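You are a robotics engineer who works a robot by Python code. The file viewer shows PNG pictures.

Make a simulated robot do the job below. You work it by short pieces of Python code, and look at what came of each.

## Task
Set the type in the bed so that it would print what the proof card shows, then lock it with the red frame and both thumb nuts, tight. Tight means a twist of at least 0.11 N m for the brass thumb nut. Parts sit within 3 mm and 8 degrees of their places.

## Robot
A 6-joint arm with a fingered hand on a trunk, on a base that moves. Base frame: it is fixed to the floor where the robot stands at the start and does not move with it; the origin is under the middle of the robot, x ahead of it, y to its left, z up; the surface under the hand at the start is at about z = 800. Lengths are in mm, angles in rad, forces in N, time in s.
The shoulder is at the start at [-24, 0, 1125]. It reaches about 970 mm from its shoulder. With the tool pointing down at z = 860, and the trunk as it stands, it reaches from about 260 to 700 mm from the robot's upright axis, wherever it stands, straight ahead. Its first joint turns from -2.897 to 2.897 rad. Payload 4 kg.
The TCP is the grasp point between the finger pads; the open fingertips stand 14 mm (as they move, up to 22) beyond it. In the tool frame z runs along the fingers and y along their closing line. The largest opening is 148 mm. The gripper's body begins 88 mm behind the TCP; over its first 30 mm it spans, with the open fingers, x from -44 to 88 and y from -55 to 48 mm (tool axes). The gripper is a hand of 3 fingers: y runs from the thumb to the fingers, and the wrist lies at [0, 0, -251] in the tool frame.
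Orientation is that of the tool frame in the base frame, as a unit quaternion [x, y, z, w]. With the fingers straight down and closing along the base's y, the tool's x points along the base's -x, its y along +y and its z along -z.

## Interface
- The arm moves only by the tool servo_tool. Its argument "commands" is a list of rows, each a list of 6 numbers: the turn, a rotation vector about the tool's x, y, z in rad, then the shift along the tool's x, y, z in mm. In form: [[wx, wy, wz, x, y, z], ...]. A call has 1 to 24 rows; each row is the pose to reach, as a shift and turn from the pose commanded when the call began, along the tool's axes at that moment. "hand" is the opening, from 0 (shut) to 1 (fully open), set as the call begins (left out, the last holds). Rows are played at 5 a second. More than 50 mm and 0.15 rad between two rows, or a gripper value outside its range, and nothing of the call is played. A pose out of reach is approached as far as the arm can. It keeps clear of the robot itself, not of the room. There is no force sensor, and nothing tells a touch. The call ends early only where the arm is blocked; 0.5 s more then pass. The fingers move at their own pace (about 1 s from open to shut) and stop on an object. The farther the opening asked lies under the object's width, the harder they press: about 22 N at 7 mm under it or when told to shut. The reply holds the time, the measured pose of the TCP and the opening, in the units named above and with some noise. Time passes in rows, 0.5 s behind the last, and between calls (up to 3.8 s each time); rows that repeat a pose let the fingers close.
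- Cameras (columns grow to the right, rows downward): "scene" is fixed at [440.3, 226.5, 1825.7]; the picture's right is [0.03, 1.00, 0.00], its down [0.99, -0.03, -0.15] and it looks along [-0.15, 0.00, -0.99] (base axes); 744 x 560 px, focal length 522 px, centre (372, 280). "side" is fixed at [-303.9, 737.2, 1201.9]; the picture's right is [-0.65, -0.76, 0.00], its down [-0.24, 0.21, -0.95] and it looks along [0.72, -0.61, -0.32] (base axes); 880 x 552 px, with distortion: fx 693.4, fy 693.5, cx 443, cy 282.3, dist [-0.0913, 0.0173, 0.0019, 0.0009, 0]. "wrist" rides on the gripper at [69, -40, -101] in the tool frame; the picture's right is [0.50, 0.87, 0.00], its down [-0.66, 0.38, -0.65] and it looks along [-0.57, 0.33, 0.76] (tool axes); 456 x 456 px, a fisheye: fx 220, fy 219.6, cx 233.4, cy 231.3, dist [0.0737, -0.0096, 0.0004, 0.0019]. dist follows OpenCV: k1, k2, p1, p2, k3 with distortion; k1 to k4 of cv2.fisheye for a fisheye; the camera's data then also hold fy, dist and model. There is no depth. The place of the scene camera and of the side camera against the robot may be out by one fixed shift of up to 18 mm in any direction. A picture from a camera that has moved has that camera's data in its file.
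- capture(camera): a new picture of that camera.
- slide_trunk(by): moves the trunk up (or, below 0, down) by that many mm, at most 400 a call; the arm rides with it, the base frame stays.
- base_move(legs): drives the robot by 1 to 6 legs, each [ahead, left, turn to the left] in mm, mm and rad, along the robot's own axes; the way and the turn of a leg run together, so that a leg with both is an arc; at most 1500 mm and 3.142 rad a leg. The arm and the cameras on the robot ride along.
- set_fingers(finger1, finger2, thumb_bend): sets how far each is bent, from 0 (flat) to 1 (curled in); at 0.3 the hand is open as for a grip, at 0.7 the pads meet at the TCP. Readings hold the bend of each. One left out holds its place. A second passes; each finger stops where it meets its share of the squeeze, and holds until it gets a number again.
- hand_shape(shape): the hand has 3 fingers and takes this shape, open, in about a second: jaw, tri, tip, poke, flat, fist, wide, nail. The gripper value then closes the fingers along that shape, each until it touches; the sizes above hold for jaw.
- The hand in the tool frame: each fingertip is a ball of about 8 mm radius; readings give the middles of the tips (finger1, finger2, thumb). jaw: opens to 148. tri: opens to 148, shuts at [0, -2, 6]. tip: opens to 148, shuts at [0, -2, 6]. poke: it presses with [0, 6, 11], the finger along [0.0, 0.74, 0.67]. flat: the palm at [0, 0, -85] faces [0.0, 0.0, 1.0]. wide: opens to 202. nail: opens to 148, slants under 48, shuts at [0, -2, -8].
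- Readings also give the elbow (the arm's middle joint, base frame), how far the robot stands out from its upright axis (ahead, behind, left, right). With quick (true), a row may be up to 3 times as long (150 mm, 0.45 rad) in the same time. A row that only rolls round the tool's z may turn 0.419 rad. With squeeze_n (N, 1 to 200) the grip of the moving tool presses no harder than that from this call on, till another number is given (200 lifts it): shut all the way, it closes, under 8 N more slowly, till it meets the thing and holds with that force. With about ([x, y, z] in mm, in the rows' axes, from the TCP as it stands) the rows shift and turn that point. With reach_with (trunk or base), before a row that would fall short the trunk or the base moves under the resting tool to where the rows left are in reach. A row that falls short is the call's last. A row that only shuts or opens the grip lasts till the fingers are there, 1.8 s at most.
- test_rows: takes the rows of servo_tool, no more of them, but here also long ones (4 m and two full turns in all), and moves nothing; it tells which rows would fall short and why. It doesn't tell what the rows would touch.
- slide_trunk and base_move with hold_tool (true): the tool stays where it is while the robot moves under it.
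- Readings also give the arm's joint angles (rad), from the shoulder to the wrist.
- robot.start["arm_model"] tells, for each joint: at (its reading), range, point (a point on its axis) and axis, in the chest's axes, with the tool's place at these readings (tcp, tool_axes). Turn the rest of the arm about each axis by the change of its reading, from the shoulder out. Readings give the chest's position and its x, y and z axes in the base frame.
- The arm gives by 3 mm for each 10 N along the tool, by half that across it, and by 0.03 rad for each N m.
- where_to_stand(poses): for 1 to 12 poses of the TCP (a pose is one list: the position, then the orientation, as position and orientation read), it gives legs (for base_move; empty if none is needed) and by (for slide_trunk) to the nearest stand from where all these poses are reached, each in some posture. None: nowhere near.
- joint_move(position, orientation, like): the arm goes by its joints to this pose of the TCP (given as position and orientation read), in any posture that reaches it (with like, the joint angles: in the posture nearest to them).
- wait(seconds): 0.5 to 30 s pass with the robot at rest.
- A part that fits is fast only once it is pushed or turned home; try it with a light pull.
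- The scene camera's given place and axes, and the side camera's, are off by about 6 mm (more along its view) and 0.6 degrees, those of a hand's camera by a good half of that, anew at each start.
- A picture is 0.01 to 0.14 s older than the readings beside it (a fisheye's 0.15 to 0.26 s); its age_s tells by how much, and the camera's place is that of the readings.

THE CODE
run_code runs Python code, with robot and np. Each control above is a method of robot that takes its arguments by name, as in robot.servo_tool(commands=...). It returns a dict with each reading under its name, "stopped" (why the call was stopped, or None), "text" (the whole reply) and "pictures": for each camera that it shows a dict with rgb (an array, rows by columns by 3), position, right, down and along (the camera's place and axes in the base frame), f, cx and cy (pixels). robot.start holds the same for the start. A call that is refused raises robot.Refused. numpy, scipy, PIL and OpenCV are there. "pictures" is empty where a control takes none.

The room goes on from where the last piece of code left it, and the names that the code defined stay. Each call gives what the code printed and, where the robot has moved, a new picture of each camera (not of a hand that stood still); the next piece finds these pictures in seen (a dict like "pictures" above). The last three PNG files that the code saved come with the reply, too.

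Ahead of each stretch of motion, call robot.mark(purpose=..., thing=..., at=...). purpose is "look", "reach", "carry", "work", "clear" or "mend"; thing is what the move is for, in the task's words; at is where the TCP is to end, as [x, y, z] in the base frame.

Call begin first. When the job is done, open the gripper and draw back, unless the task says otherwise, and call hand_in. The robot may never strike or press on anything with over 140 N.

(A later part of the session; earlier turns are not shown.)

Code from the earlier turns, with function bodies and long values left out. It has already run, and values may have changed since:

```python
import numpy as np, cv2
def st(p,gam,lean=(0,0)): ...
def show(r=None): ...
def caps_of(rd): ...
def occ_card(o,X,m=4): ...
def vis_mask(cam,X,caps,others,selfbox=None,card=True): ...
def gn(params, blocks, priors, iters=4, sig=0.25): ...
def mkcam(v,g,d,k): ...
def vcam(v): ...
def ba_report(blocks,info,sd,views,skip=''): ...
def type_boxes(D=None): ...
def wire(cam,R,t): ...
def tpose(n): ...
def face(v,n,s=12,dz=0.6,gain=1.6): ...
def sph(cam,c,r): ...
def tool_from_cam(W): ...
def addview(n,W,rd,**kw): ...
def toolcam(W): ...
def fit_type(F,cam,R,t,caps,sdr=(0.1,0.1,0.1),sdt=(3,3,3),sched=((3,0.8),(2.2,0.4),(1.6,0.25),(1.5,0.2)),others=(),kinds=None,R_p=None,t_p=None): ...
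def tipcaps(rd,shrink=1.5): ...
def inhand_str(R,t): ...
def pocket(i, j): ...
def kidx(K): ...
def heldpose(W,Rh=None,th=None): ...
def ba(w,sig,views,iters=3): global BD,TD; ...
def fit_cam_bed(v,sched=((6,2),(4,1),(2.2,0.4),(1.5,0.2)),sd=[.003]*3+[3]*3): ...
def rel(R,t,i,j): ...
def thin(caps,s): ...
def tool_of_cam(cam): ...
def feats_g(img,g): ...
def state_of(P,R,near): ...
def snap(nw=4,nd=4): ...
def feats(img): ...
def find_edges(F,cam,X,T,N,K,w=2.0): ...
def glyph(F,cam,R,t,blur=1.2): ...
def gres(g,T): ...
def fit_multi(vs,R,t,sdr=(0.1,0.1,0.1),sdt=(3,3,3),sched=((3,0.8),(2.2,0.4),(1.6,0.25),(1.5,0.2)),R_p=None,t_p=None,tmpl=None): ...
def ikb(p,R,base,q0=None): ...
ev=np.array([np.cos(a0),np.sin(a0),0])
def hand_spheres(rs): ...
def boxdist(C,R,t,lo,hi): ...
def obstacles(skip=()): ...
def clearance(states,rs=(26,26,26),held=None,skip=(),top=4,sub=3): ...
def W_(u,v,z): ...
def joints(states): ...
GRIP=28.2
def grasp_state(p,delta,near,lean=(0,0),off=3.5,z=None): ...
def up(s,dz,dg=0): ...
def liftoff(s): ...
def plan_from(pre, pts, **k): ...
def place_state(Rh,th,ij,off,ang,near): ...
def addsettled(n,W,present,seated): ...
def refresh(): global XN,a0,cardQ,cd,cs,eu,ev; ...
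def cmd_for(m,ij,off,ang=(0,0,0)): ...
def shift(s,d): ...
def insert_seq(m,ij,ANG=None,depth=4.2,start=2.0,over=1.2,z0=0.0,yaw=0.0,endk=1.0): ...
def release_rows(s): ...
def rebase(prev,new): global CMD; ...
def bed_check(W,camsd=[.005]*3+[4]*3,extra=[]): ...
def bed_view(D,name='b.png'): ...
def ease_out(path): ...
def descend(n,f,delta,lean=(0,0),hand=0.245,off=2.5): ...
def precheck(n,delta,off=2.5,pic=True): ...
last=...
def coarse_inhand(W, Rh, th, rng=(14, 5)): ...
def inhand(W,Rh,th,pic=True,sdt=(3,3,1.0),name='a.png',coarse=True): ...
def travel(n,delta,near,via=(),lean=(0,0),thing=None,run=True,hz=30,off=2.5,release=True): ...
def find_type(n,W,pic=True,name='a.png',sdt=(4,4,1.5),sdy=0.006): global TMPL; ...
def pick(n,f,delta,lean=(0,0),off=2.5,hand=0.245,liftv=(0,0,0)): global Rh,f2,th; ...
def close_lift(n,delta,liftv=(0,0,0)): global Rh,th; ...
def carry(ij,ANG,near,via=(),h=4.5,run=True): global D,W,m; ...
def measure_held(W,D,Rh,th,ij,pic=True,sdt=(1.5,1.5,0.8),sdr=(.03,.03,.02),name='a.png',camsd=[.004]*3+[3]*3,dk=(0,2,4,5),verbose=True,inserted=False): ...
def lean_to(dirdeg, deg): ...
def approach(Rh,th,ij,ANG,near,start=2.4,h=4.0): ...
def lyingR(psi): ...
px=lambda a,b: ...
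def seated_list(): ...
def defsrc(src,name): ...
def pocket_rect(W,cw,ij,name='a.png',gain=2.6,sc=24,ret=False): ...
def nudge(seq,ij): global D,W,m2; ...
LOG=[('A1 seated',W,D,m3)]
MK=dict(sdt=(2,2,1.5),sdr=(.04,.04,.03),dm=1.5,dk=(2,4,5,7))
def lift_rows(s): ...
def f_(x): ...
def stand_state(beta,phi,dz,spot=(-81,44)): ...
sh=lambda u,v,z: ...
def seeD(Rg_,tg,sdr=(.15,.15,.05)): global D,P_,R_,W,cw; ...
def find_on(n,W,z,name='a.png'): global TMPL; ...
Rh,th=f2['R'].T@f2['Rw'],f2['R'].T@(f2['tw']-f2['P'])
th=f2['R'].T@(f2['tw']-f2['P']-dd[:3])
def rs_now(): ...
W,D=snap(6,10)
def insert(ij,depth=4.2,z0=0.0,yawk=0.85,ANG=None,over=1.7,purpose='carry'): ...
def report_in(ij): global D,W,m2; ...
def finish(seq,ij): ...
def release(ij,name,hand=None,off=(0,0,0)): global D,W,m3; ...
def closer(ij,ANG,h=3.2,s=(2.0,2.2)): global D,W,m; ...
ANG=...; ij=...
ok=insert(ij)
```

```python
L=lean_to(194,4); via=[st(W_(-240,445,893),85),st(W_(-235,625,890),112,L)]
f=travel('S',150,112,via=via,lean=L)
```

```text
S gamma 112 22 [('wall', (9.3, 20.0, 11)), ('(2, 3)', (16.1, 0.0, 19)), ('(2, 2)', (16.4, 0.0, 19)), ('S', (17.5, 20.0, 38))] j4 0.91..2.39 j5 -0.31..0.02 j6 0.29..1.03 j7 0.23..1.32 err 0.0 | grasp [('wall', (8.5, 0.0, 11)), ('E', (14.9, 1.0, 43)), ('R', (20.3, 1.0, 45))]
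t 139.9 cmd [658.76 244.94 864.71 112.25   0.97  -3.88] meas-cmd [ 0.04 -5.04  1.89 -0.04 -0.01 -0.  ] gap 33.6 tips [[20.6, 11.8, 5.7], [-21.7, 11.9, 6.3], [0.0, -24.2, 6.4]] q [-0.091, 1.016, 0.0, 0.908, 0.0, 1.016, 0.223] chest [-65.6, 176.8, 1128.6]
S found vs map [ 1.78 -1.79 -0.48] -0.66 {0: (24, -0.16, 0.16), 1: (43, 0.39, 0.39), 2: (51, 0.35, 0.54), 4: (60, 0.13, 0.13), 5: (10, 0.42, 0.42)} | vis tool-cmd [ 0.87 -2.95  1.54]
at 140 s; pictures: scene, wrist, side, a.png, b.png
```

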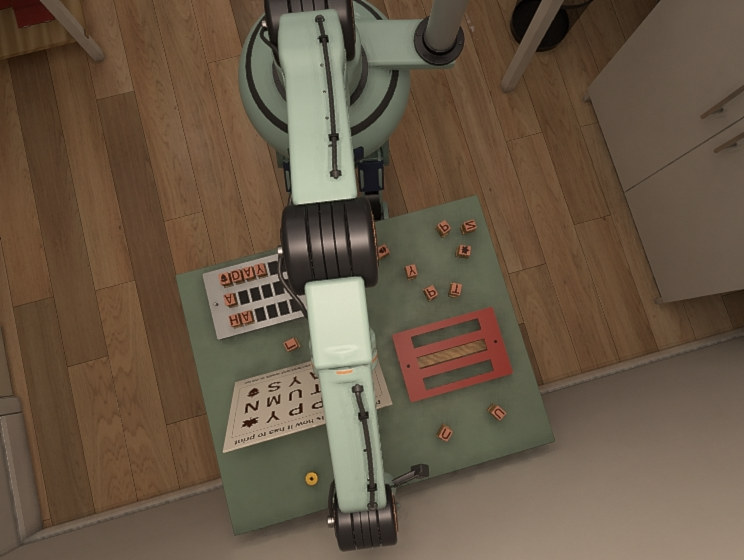

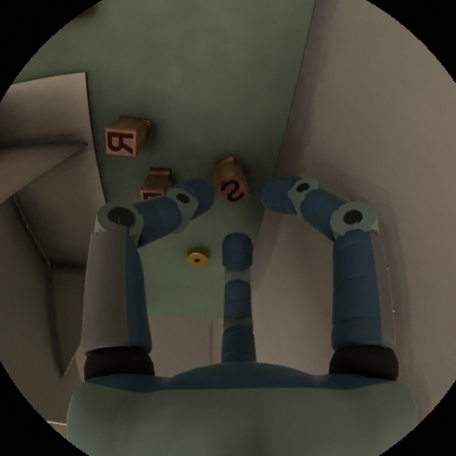

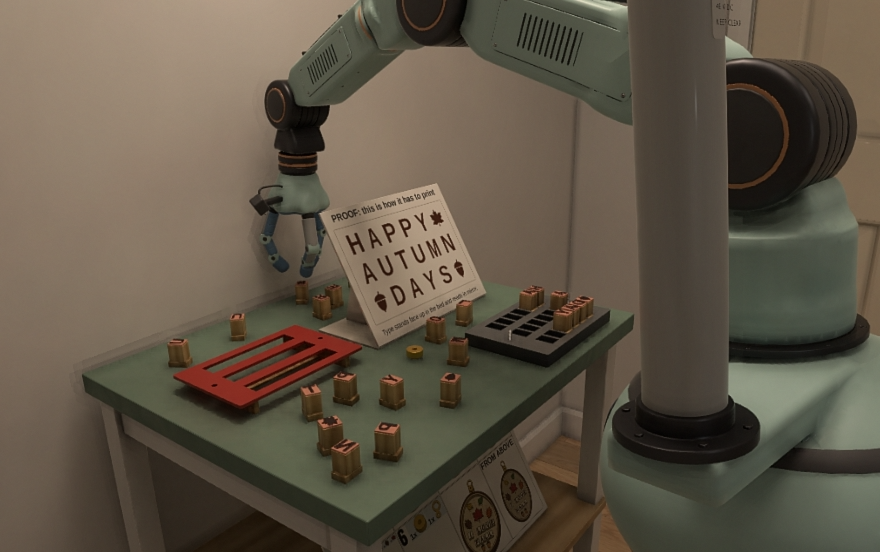

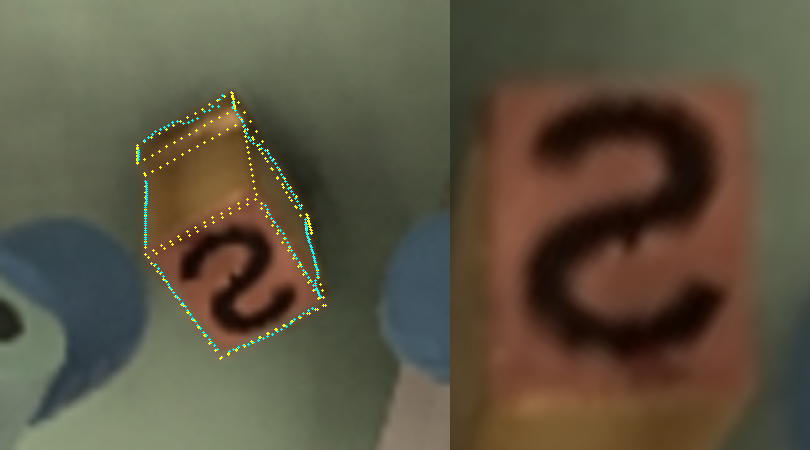

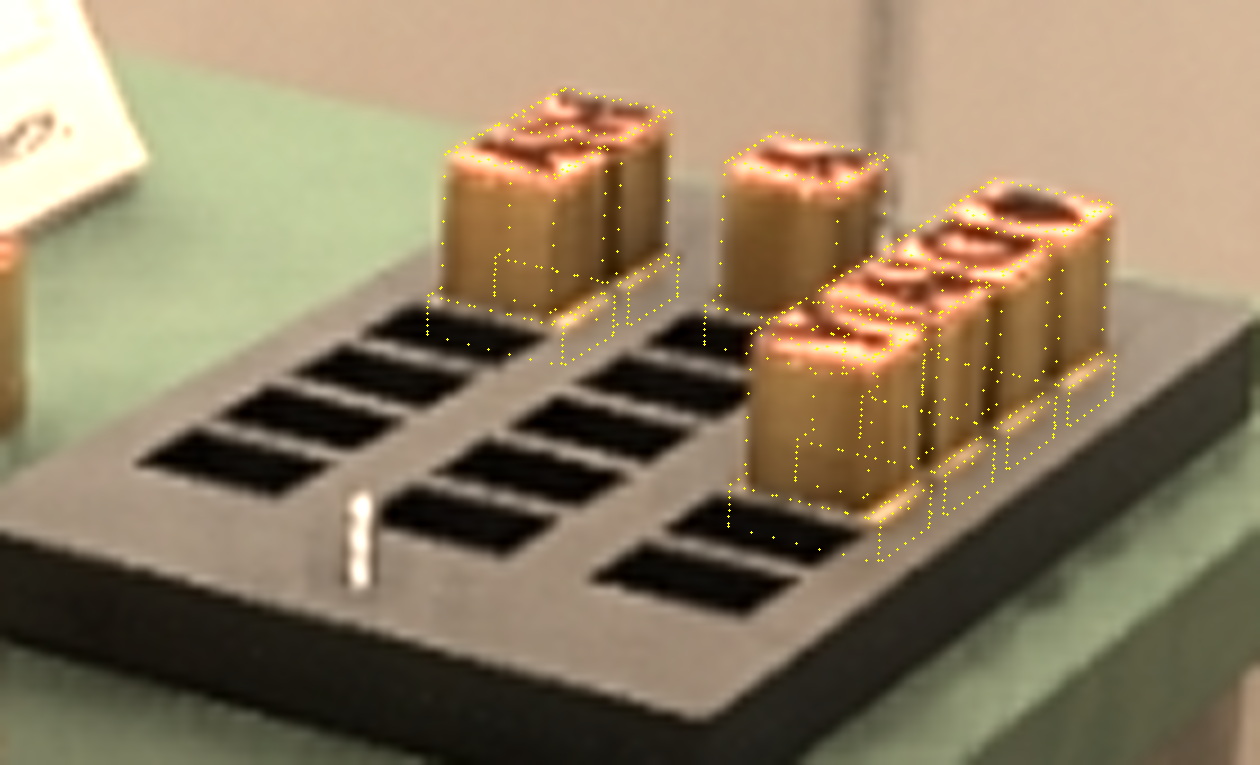

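```python
ok=pick('S',f,150,lean=L,liftv=-ev*6)
if ok:
    ij=(2,4); ANG=[-4.5,-6,0]; via=[st(W_(-215,640,893),120,L),st(W_(-238,550,897),132),st(W_(-215,420,900),148),st(W_(-100,320,900),160)]
    carry(ij,ANG,164,via=via,run=False)
```

```text
descend clearance [('wall', (7.2, 4.0, 11)), ('E', (16.3, 4.0, 43)), ('table', (17.0, 4.0, 38))]
S found vs map [ 1.04 -1.58 -0.47] -0.37 {0: (38, -0.31, 0.33), 1: (43, 0.11, 0.17), 2: (51, 0.24, 0.3), 4: (43, 0.09, 0.16), 5: (5, 0.48, 0.48)} | vis tool-cmd [-0.18 -0.56  2.06]
grip pt [-4.27 -0.77  7.54] foot [-5.02 -2.61 34.97] tilt(x,y) [1.56 3.83] yaw 119.81 | miss [ 0.3  -2.18 -0.99  0.26]
t 142.5 cmd [654.06 243.33 872.67 111.6    0.97  -3.88] meas-cmd [-0.46 -0.03  3.03  0.13 -0.04 -0.17] gap 21.8 tips [[12.2, 6.6, 3.5], [-16.3, 10.1, 6.1], [-0.6, -18.8, 5.2]] q [-0.093, 0.983, 0.0, 0.949, -0.002, 1.007, 0.236] chest [-65.5, 176.9, 1128.6]
offset 2.7 hand 0.057
coarse 0.93 (0, 0, array([-1.5, -1. ,  0. ]))
in hand grip pt [-1.52 -0.44  5.94] foot [-1.5  -1.05 33.43] tilt(x,y) [-0.03  1.27] yaw 117.91 {0: (22, 0.05, 0.14), 1: (42, -0.09, 0.2), 2: (45, 0.01, 0.07), 'g': 0.25} [0.27, 0.27, 0.27]
20 [('(2, 3)', (2.3, 19.0, 19)), ('(2, 2)', (21.7, 18.7, 20)), ('table', (23.6, 19.0, 70)), ('wall', (26.3, 0.0, 11))] j4 1.02..2.45 j5 -0.35..-0.01 j6 0.24..0.97 j7 -0.74..0.32 err 0.0 | inserted [('(2, 3)', (2.2, 0.0, 38)), ('(2, 2)', (21.9, 0.0, 21)), ('stud-1', (30.3, 0.0, 5))] open [('(2, 3)', (3.5, 0.0, 38)), ('(2, 2)', (21.7, 0.0, 20))]
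at 143 s; pictures: scene, wrist, side, a.png, b.png
```

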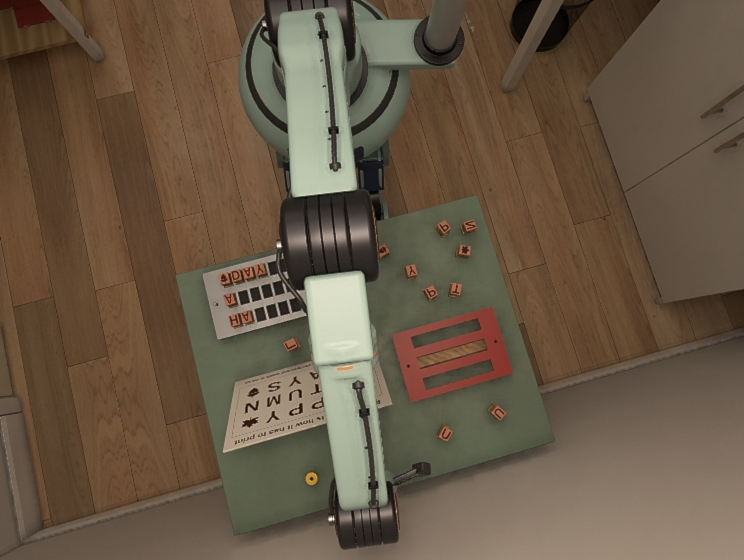

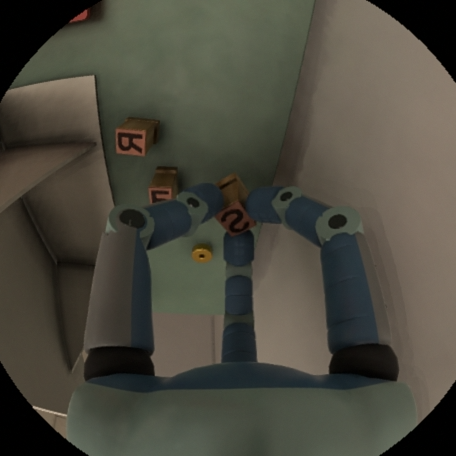

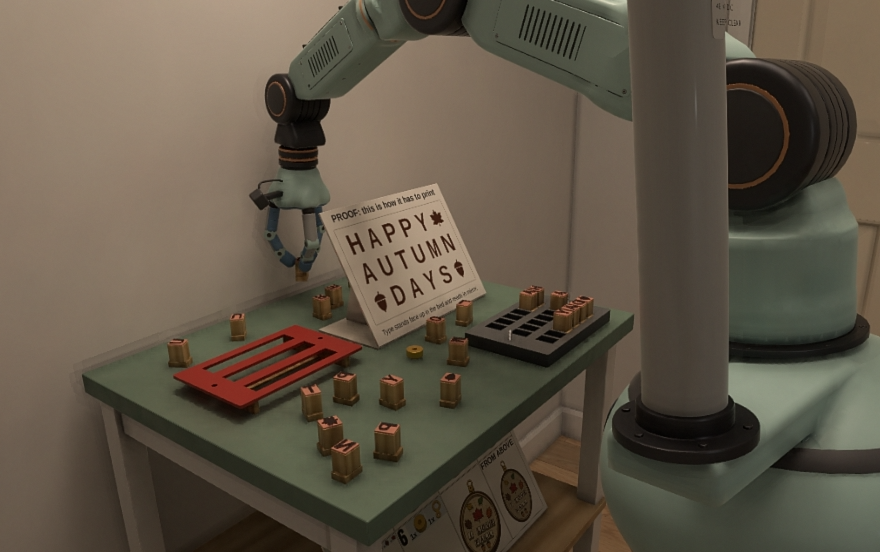

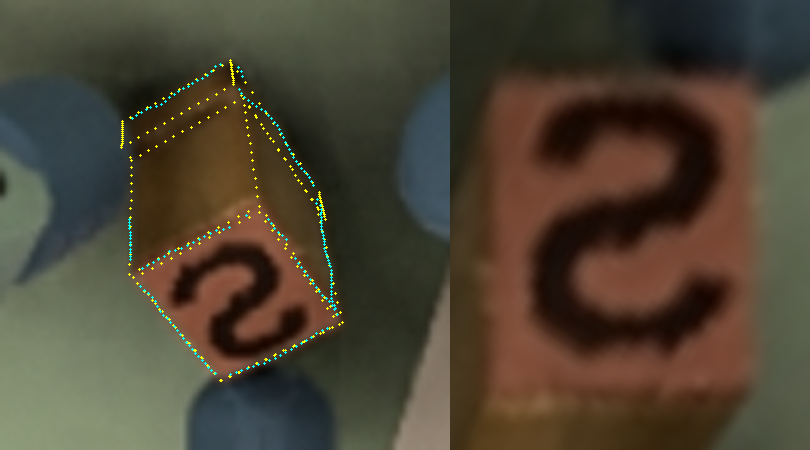

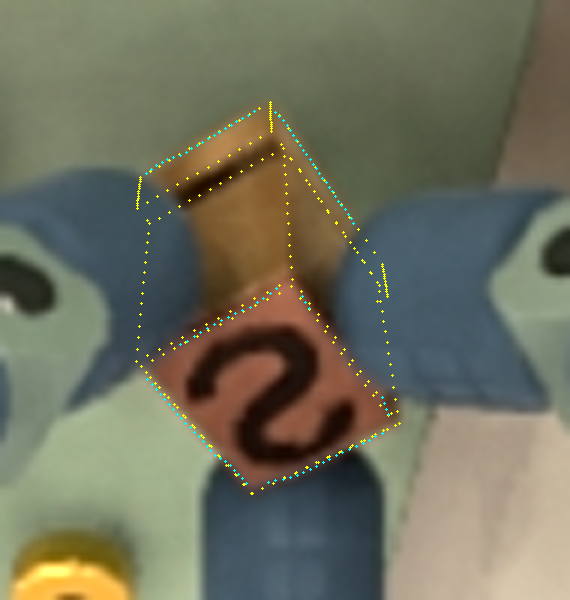

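```python
carry(ij,ANG,164,via=via)
```

```text
20 [('(2, 3)', (2.3, 19.0, 19)), ('(2, 2)', (21.7, 18.7, 20)), ('table', (23.6, 19.0, 70)), ('wall', (26.3, 0.0, 11))] j4 1.02..2.45 j5 -0.35..-0.01 j6 0.24..0.97 j7 -0.74..0.32 err 0.0 | inserted [('(2, 3)', (2.2, 0.0, 38)), ('(2, 2)', (21.9, 0.0, 21)), ('stud-1', (30.3, 0.0, 5))] open [('(2, 3)', (3.5, 0.0, 38)), ('(2, 2)', (21.7, 0.0, 20))]
t 146.6 cmd [267.66  75.34 858.78 162.01  -6.09   1.94] meas-cmd [ 0.24 -1.24  0.42 -0.11  0.11 -0.15] gap 20.9 tips [[10.8, 6.0, 4.2], [-16.3, 9.7, 6.0], [-0.2, -18.1, 6.1]] q [0.237, 0.363, 0.0, 2.435, -0.346, 0.234, -0.632] chest [-65.6, 176.8, 1128.6]
bedfit n 257 mad 0.08 sd [0.27 0.32 0.11] vis-cmd [-0.24 -0.31  2.14] | rel [ 2.34 -1.69  5.23] ang [-4.8  -4.69 -1.77] sd [0.1  0.12 0.08]
    grip pt [-3.35  0.02  7.67] foot [-2.62 -0.59 35.16] tilt(x,y) [-1.52  1.25] yaw 119.49 [{0: (20, -0.32, 0.32), 1: (13, -0.21, 0.28), 2: (1, -0.68, 0.68), 6: (4, -0.27, 0.27), 7: (39, 0.01, 0.09), 'g': 0.3}, {4: (3, -0.33, 0.33), 5: (3, -0.23, 0.23), 7: (19, -0.0, 0.11)}]
at 147 s; pictures: scene, wrist, side, a.png
```

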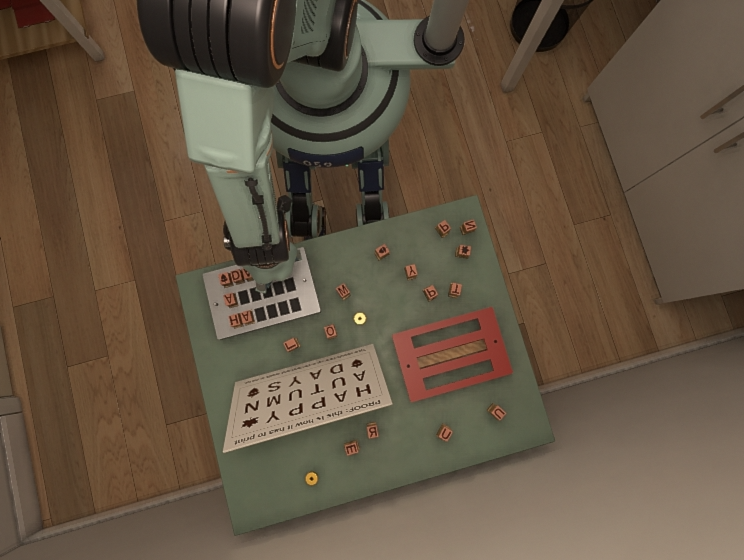

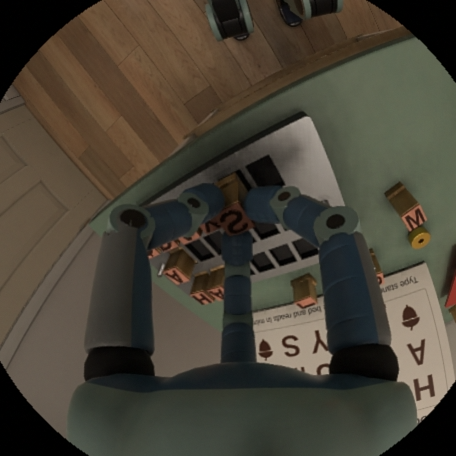

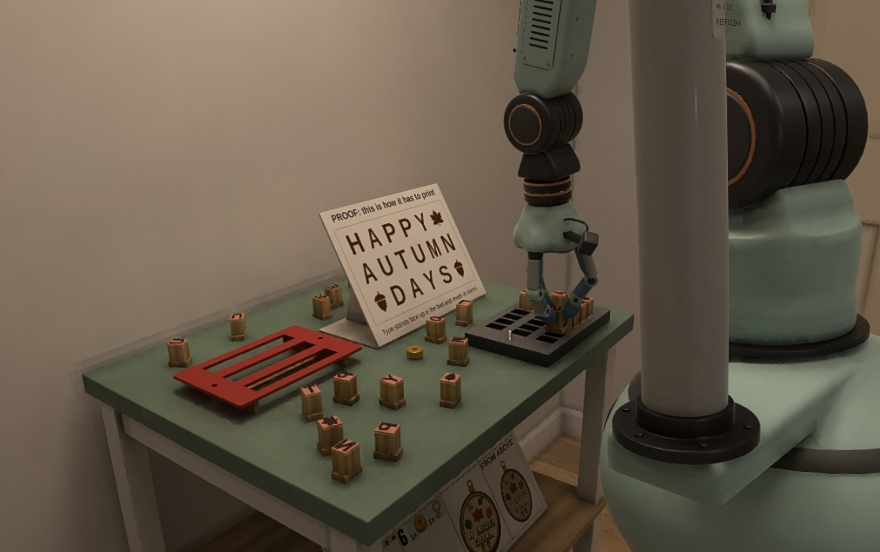

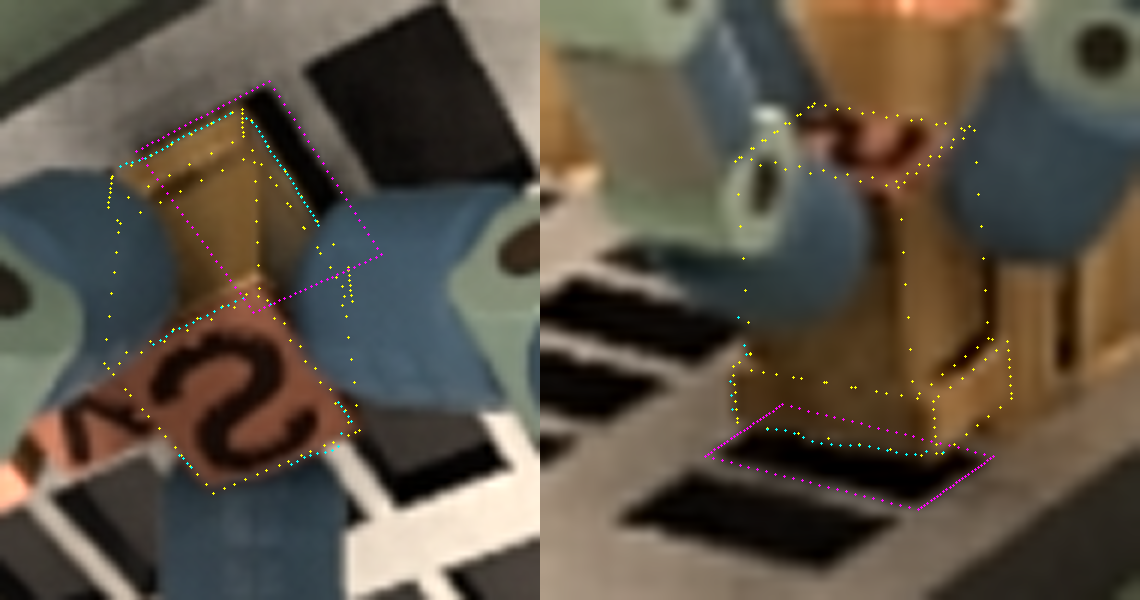

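```python
print(W.get('age_s'),D.get('age_s'))
def settle():
    global last
    r=robot.wait(seconds=0.5); last=r
settle(); show(); W,D=snap(6,10); m=measure_held(W,D,Rh,th,ij,**MK); LOG.append((ij,W,D,m))
```

```text
0.23 0.024
t 147.1 cmd [267.66  75.34 858.78 162.01  -6.09   1.94] meas-cmd [ 0.34 -1.14  0.62 -0.11 -0.08 -0.31] gap 20.8 tips [[12.2, 5.4, 4.5], [-16.3, 9.7, 6.0], [-0.2, -18.1, 6.1]] q [0.237, 0.361, 0.0, 2.435, -0.346, 0.234, -0.63] chest [-65.6, 176.8, 1128.6]
bedfit n 251 mad 0.08 sd [0.27 0.32 0.11] vis-cmd [ 1.21 -0.41  0.3 ] | rel [ 2.28 -1.05  5.32] ang [-4.1  -5.34 -2.08] sd [0.1  0.11 0.08]
    grip pt [-2.22 -0.72  5.75] foot [-1.86 -1.18 33.24] tilt(x,y) [-0.74  0.96] yaw 119.85 [{0: (24, -0.0, 0.04), 1: (24, 0.2, 0.32), 2: (1, -0.5, 0.5), 6: (4, -0.2, 0.25), 7: (37, 0.03, 0.08), 'g': 0.29}, {4: (4, -0.36, 0.4), 5: (3, 0.17, 0.17), 7: (18, 0.03, 0.13)}]
at 147 s; pictures: scene, wrist, side, a.png
```

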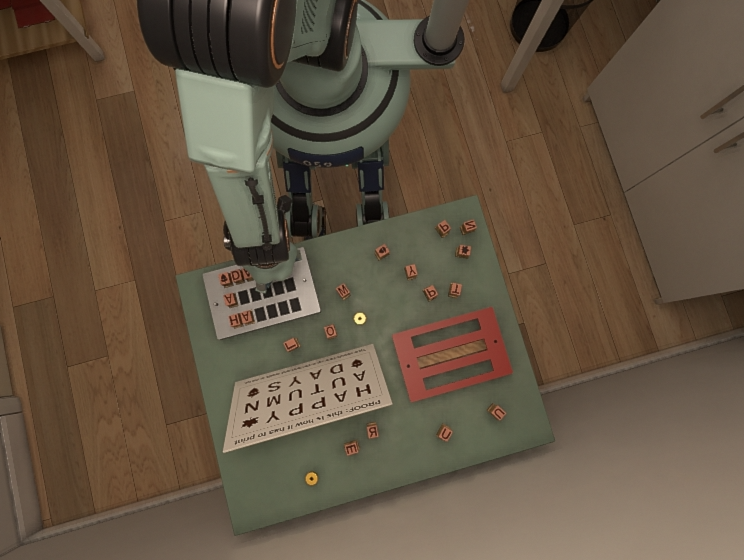

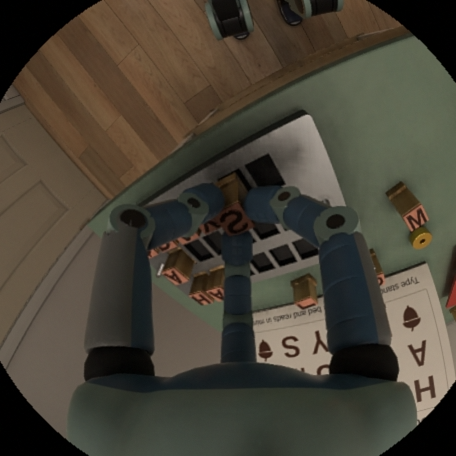

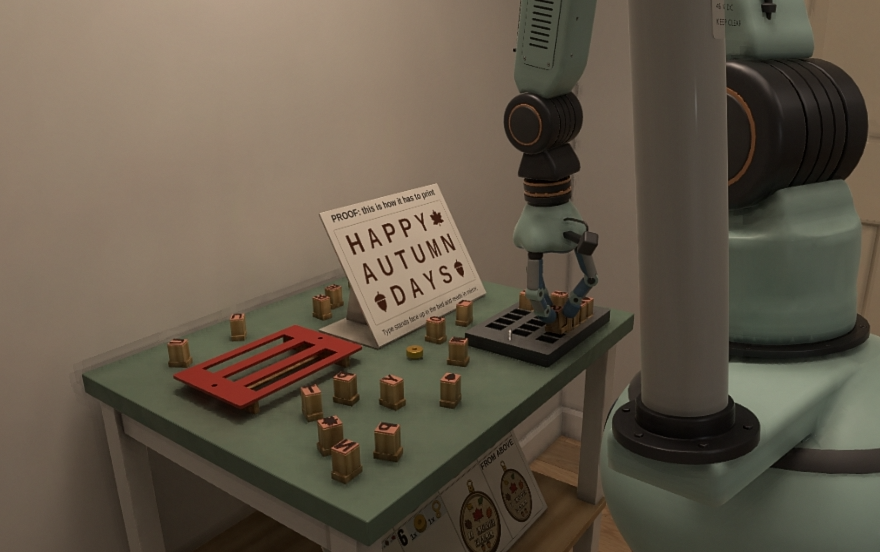

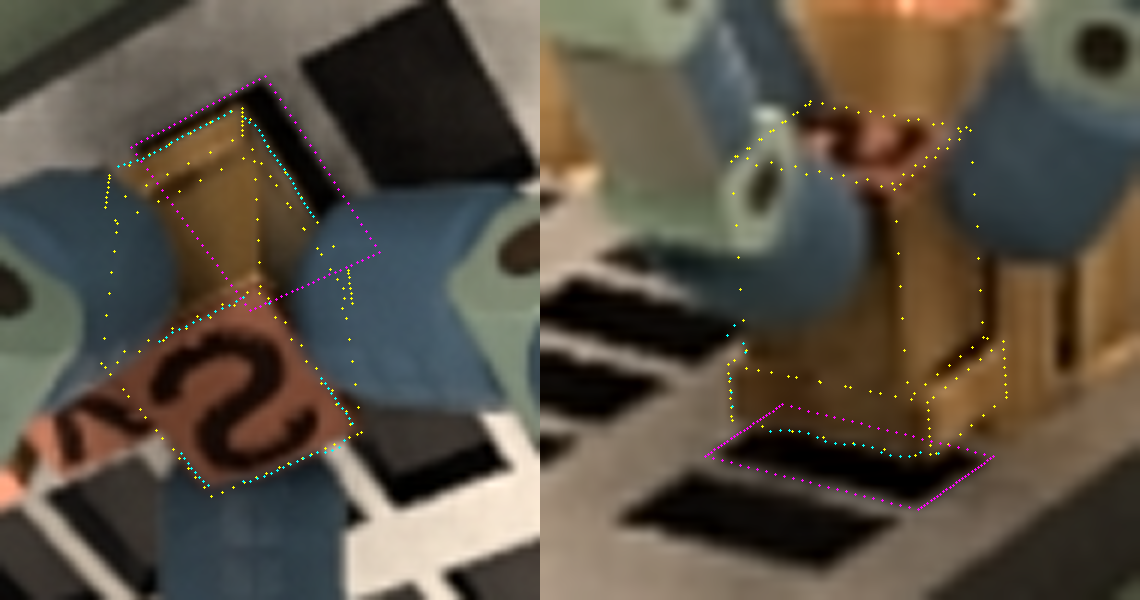

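```python
defsrc(open('gen_carry2.py').read().replace("play(path); show()","play(path); settle(); show()"),'carry2')
ok=insert(ij)
if ok: release(ij,'S',off=(0.8,-0.5,0))
```

```text
j4 2.43..2.44 j5 -0.40..-0.37 j6 0.21..0.23 j7 -0.64..-0.60 err 0.0
t 149.2 cmd [268.11  77.95 849.27 163.78  -6.11   1.85] meas-cmd [ 0.79 -0.55 -1.07 -0.13  0.06 -0.26] gap 20.7 tips [[12.1, 6.1, 5.4], [-17.6, 9.1, 5.7], [0.1, -18.5, 4.8]] q [0.23, 0.394, 0.0, 2.436, -0.41, 0.199, -0.59] chest [-65.5, 176.9, 1128.6]
bedfit n 231 mad 0.07 sd [0.26 0.32 0.13] vis-cmd [ 0.32 -0.98  0.13] | rel [-0.08 -0.76 -4.04] ang [-3.6  -5.25 -0.41] sd [0.66 0.6  0.55]
    grip pt [-1.96 -0.76  5.39] foot [-1.64 -1.02 32.88] tilt(x,y) [-0.65  0.55] yaw 120.04 [{0: (27, -0.04, 0.08), 1: (27, 0.52, 0.52), 'g': 0.25}, {4: (3, -0.05, 0.05)}]
depth 4.0 rigid-hand estimate [ 0.2 -0.8 -4.4] arm pushed up by -0.2 slip [ 0.2  0.2 -0.4]
t 150.4 cmd [267.82  77.05 849.27 163.78  -6.11   1.85] meas-cmd [-1.12 -0.25  0.03 -0.13  0.06 -0.26] gap 34.5 tips [[20.4, 11.6, 4.7], [-21.9, 11.7, 5.9], [0.1, -24.9, 5.0]] q [0.234, 0.389, 0.0, 2.44, -0.408, 0.201, -0.595] chest [-65.6, 176.8, 1128.6]
bedfit n 261 mad 0.08 sd [0.23 0.29 0.12] vis-cmd [-0.27 -0.98  0.28] | rel [-0.03 -1.11 -7.62] ang [-0.89  0.2   0.23] sd [0.67 0.82 0.73]
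    grip pt [-3.18 -1.91  9.15] foot [-1.24  0.27 36.49] tilt(x,y) [-4.03 -4.54] yaw 119.46 [{0: (43, -0.18, 0.2), 1: (21, 0.02, 0.32), 'g': 0.18}, {}]
seated [-0.03 -1.11 -7.62] finger gap across [26.3, 26.7, 25.8]
at 150 s; pictures: scene, wrist, side, b.png, c.png
```

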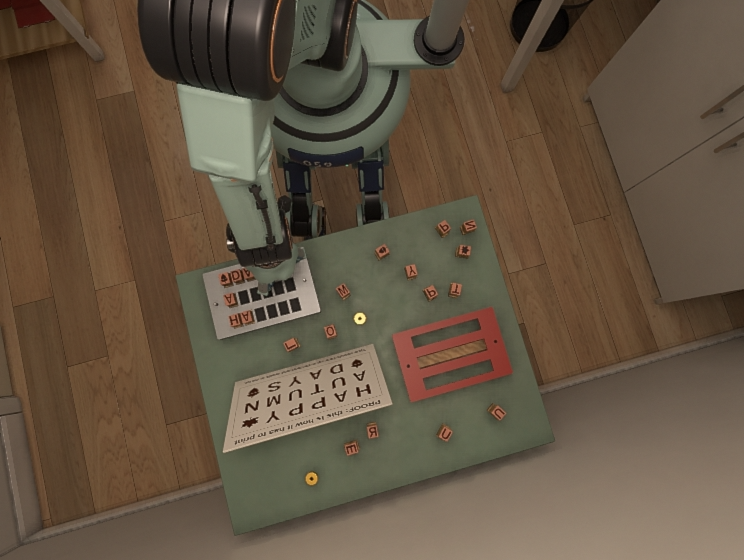

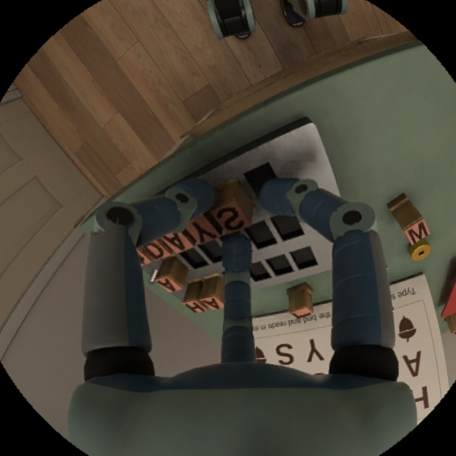

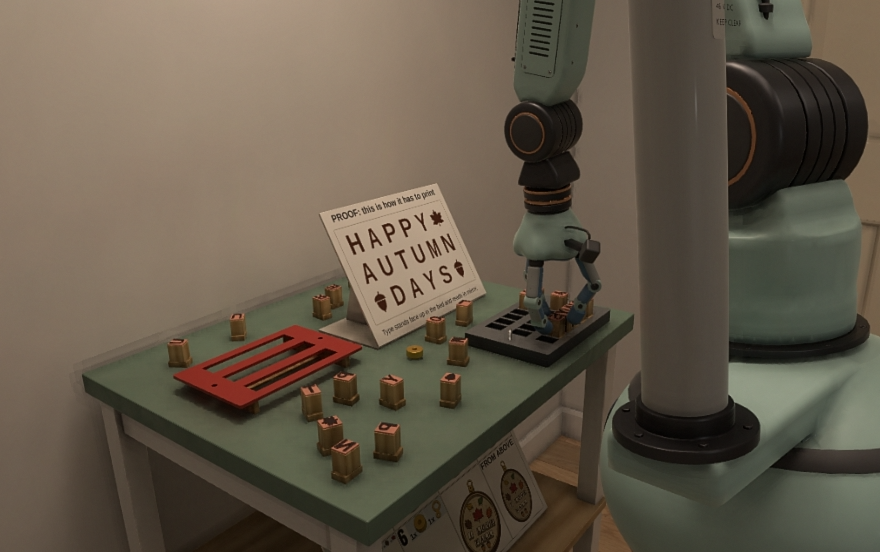

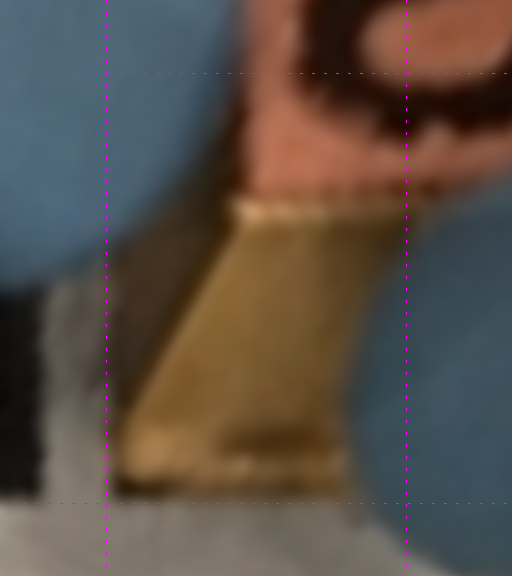

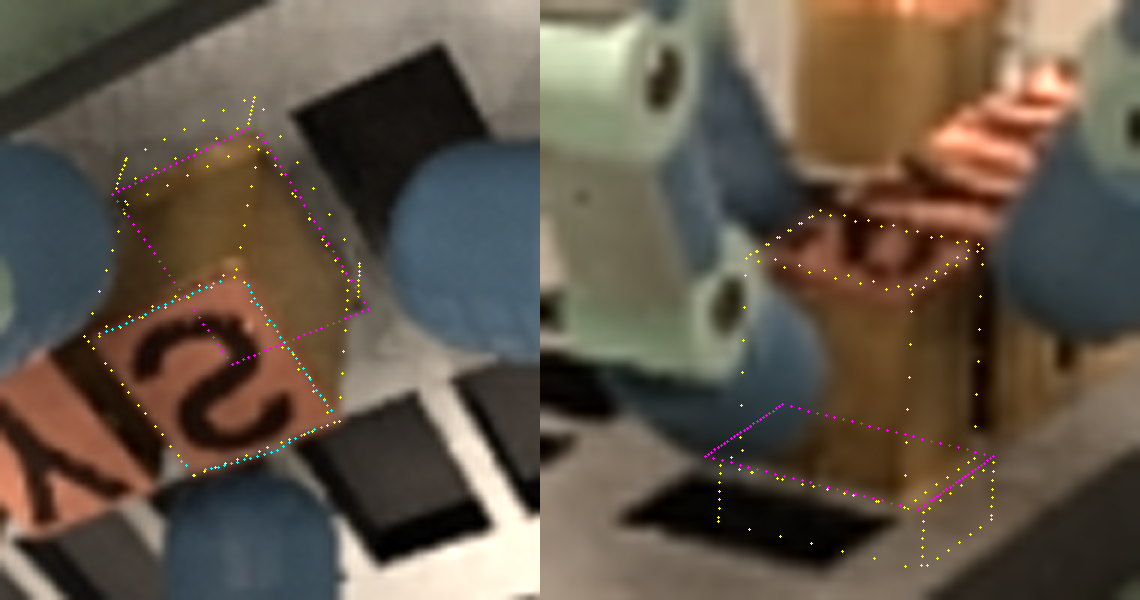

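```python
THING='type acorn'
for lv in (3,5):
    L=lean_to(20,lv); travel('ac1',30,150,lean=L,via=[st(W_(-110,305,890),157,lean_to(20,lv+1))],run=False)
```

```text
ac1 gamma 150 11 [('(2, 4)', (16.9, 0.0, 19)), ('(2, 3)', (17.6, 0.0, 19)), ('ac1', (18.3, 9.0, 19)), ('(2, 2)', (30.0, 0.0, 19))] j4 2.44..2.48 j5 -0.36..0.01 j6 0.24..0.36 j7 -1.02..0.01 err 0.0 | grasp [('Y1', (24.2, 1.0, 5)), ('M', (48.9, 1.0, 28)), ('P2', (70.2, 1.0, 9))]
ac1 gamma 150 11 [('(2, 4)', (16.9, 0.0, 19)), ('(2, 3)', (17.6, 0.0, 19)), ('ac1', (17.8, 9.0, 19)), ('(2, 2)', (30.0, 0.0, 19))] j4 2.43..2.45 j5 -0.36..-0.00 j6 0.24..0.41 j7 -1.02..-0.01 err 0.0 | grasp [('Y1', (23.6, 1.0, 5)), ('M', (48.2, 1.0, 28)), ('P2', (70.2, 1.0, 10))]
at 150 s; pictures: none, as the robot has not moved
```

```python
L=lean_to(20,2.5); f=travel('ac1',30,150,lean=L,via=[st(W_(-110,305,890),157,lean_to(20,4))])
```

```text
ac1 gamma 150 11 [('(2, 4)', (16.9, 0.0, 19)), ('(2, 3)', (17.6, 0.0, 19)), ('ac1', (18.4, 9.0, 19)), ('(2, 2)', (30.0, 0.0, 19))] j4 2.44..2.49 j5 -0.36..0.01 j6 0.24..0.36 j7 -1.02..0.02 err 0.0 | grasp [('Y1', (24.4, 1.0, 5)), ('M', (49.1, 1.0, 28)), ('P2', (70.2, 1.0, 9))]
t 152.9 cmd [239.61 280.3  864.72 149.57  -0.86   2.35] meas-cmd [ 0.49 -1.2   0.38 -0.24 -0.07 -0.08] gap 34.5 tips [[20.4, 11.6, 4.7], [-21.0, 12.1, 6.3], [0.4, -23.6, 4.9]] q [-0.358, 0.323, 0.0, 2.484, -0.192, 0.257, 0.026] chest [-65.6, 176.8, 1128.6]
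ac1 found vs map [ 1.39 -0.41 -0.44] 0.07 {0: (33, -0.63, 0.63), 1: (37, 0.46, 0.46), 2: (52, 0.43, 0.43), 4: (60, 0.16, 0.25), 5: (10, 0.05, 0.05)} | vis tool-cmd [ 1.57 -1.81  1.46]
at 153 s; pictures: scene, wrist, side, a.png, b.png
```

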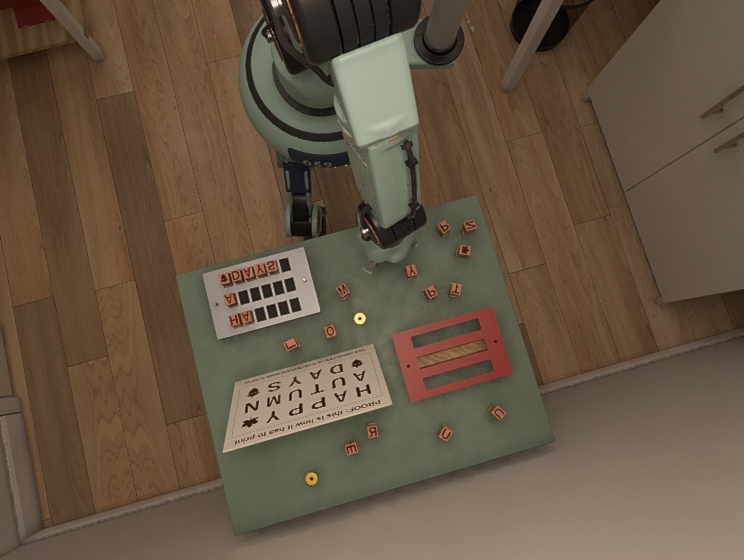

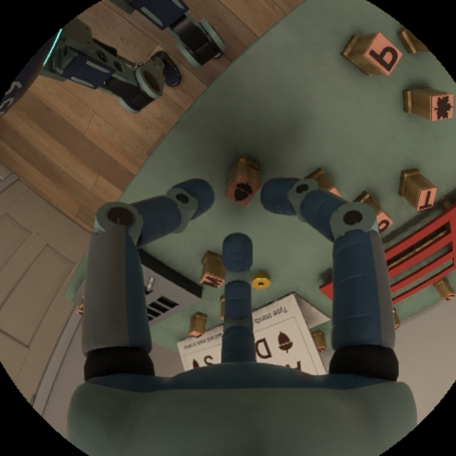

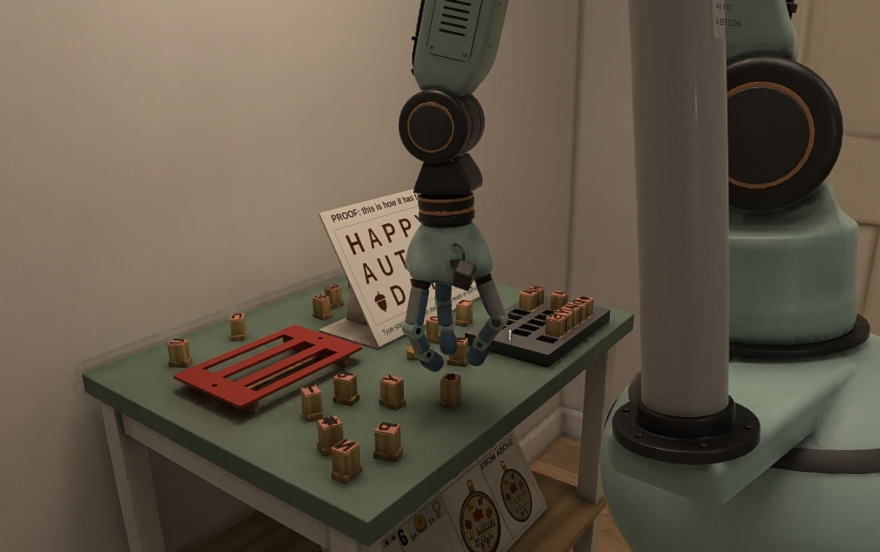

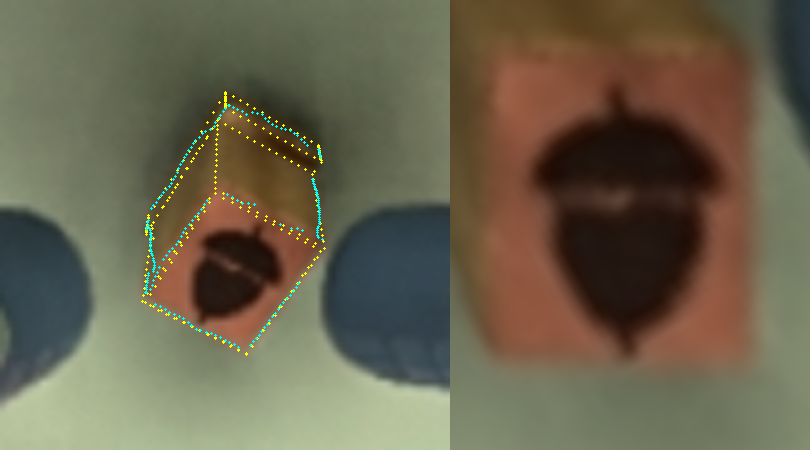

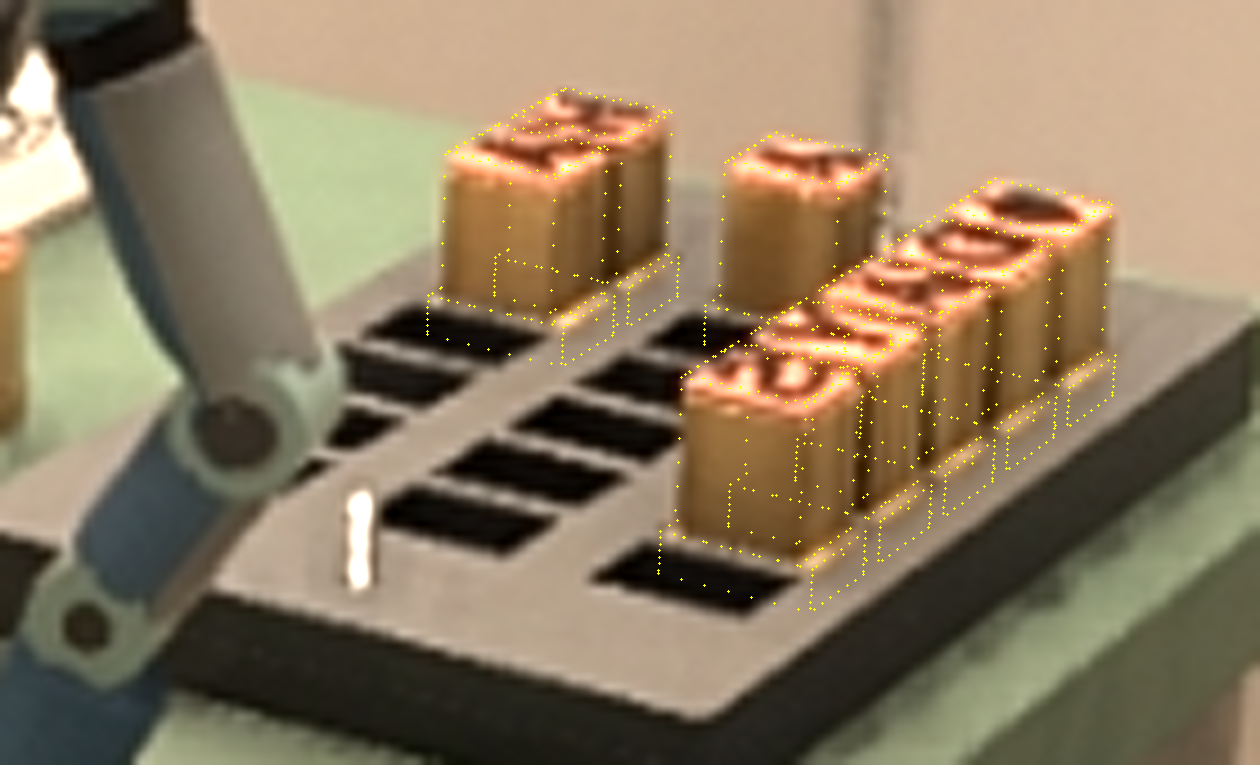

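```python
def good_grip():
    t=np.degrees(np.arccos(-Rh[2,2])); c=th+Rh@[0,0,GRIP]; g=t<5.5 and np.abs(c[:2]).max()<3.5 and 2<c[2]<8; print('grip ok' if g else 'GRIP DOUBTFUL',round(t,1),np.round(c,1)); return g
if pick('ac1',f,30,lean=L) and good_grip():
    ij=(2,5); ANG=[-4.8,-5.5,0]; carry(ij,ANG,44,via=[st(W_(-140,305,893),108,lean_to(25,4))])
```

```text
descend clearance [('table', (18.0, 4.0, 19)), ('Y1', (24.0, 4.0, 5)), ('M', (49.9, 4.0, 28))]
ac1 found vs map [ 0.72  0.42 -0.51] -0.14 {0: (43, -0.25, 0.25), 1: (43, 0.33, 0.33), 2: (52, 0.33, 0.33), 4: (39, -0.08, 0.21), 5: (5, -0.15, 0.15)} | vis tool-cmd [ 0.11 -0.31 -0.06]
grip pt [-0.89  2.77  5.57] foot [-1.02  3.95 33.05] tilt(x,y) [ 0.27 -2.46] yaw 0.00 | miss [ 0.79 -0.66  1.01  0.  ]
t 155.9 cmd [239.9  281.3  873.96 149.7   -0.86   2.35] meas-cmd [-0.   -0.3  -0.66 -0.22 -0.04 -0.24] gap 24.7 tips [[17.0, 7.3, 5.0], [-16.5, 6.8, 4.6], [-0.7, -17.0, 3.5]] q [-0.365, 0.297, 0.0, 2.485, -0.176, 0.281, 0.019] chest [-65.5, 176.8, 1128.6]
offset 2.3 hand 0.063
coarse 0.92 (6, 0, array([-2. ,  0.5,  0. ]))
in hand grip pt [-0.15  0.47  4.82] foot [-0.31  0.26 32.32] tilt(x,y) [0.34 0.45] yaw -0.83 {0: (37, -0.2, 0.26), 1: (43, 0.08, 0.41), 2: (43, -0.03, 0.06), 'g': 0.14} [0.18, 0.18, 0.17]
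grip ok 0.6 [-0.1  0.5  4.1]
18 [('(2, 4)', (1.2, 17.0, 0)), ('(2, 3)', (20.8, 16.0, 1)), ('table', (23.6, 17.0, 70)), ('stud-1', (30.4, 10.0, 79))] j4 2.45..2.48 j5 -0.43..-0.12 j6 0.25..0.38 j7 0.04..1.60 err 0.0 | inserted [('(2, 4)', (0.2, 0.0, 20)), ('(2, 3)', (20.3, 0.0, 22)), ('stud-1', (26.9, 0.0, 40))] open [('(2, 4)', (1.8, 0.0, 19)), ('(2, 3)', (20.0, 0.0, 20))]
t 160.4 cmd [263.13  96.07 857.73  43.27  -6.86   2.88] meas-cmd [-1.33 -2.17  0.47  0.08  0.06  0.02] gap 24.1 tips [[16.3, 8.4, 5.2], [-16.5, 6.8, 4.6], [-0.7, -17.0, 3.5]] q [0.166, 0.358, 0.0, 2.452, -0.426, 0.251, 1.588] chest [-65.6, 176.8, 1128.6]
bedfit n 409 mad 0.06 sd [0.17 0.23 0.14] vis-cmd [-0.52  0.19  0.54] | rel [ 0.97 -2.8   6.39] ang [-6.32 -6.28 -0.83] sd [0.1  0.1  0.07]
    grip pt [0.59 0.31 3.79] foot [-0.25  0.48 31.28] tilt(x,y) [ 1.74 -0.36] yaw 0.01 [{0: (36, 0.0, 0.13), 1: (23, 0.56, 0.56), 2: (1, 0.1, 0.1), 6: (3, -0.12, 0.12), 7: (38, -0.03, 0.1), 'g': 0.16}, {4: (3, 0.26, 0.26), 5: (3, 0.03, 0.07), 7: (18, 0.01, 0.12)}]
at 160 s; pictures: scene, wrist, side, b.png, a.png
```

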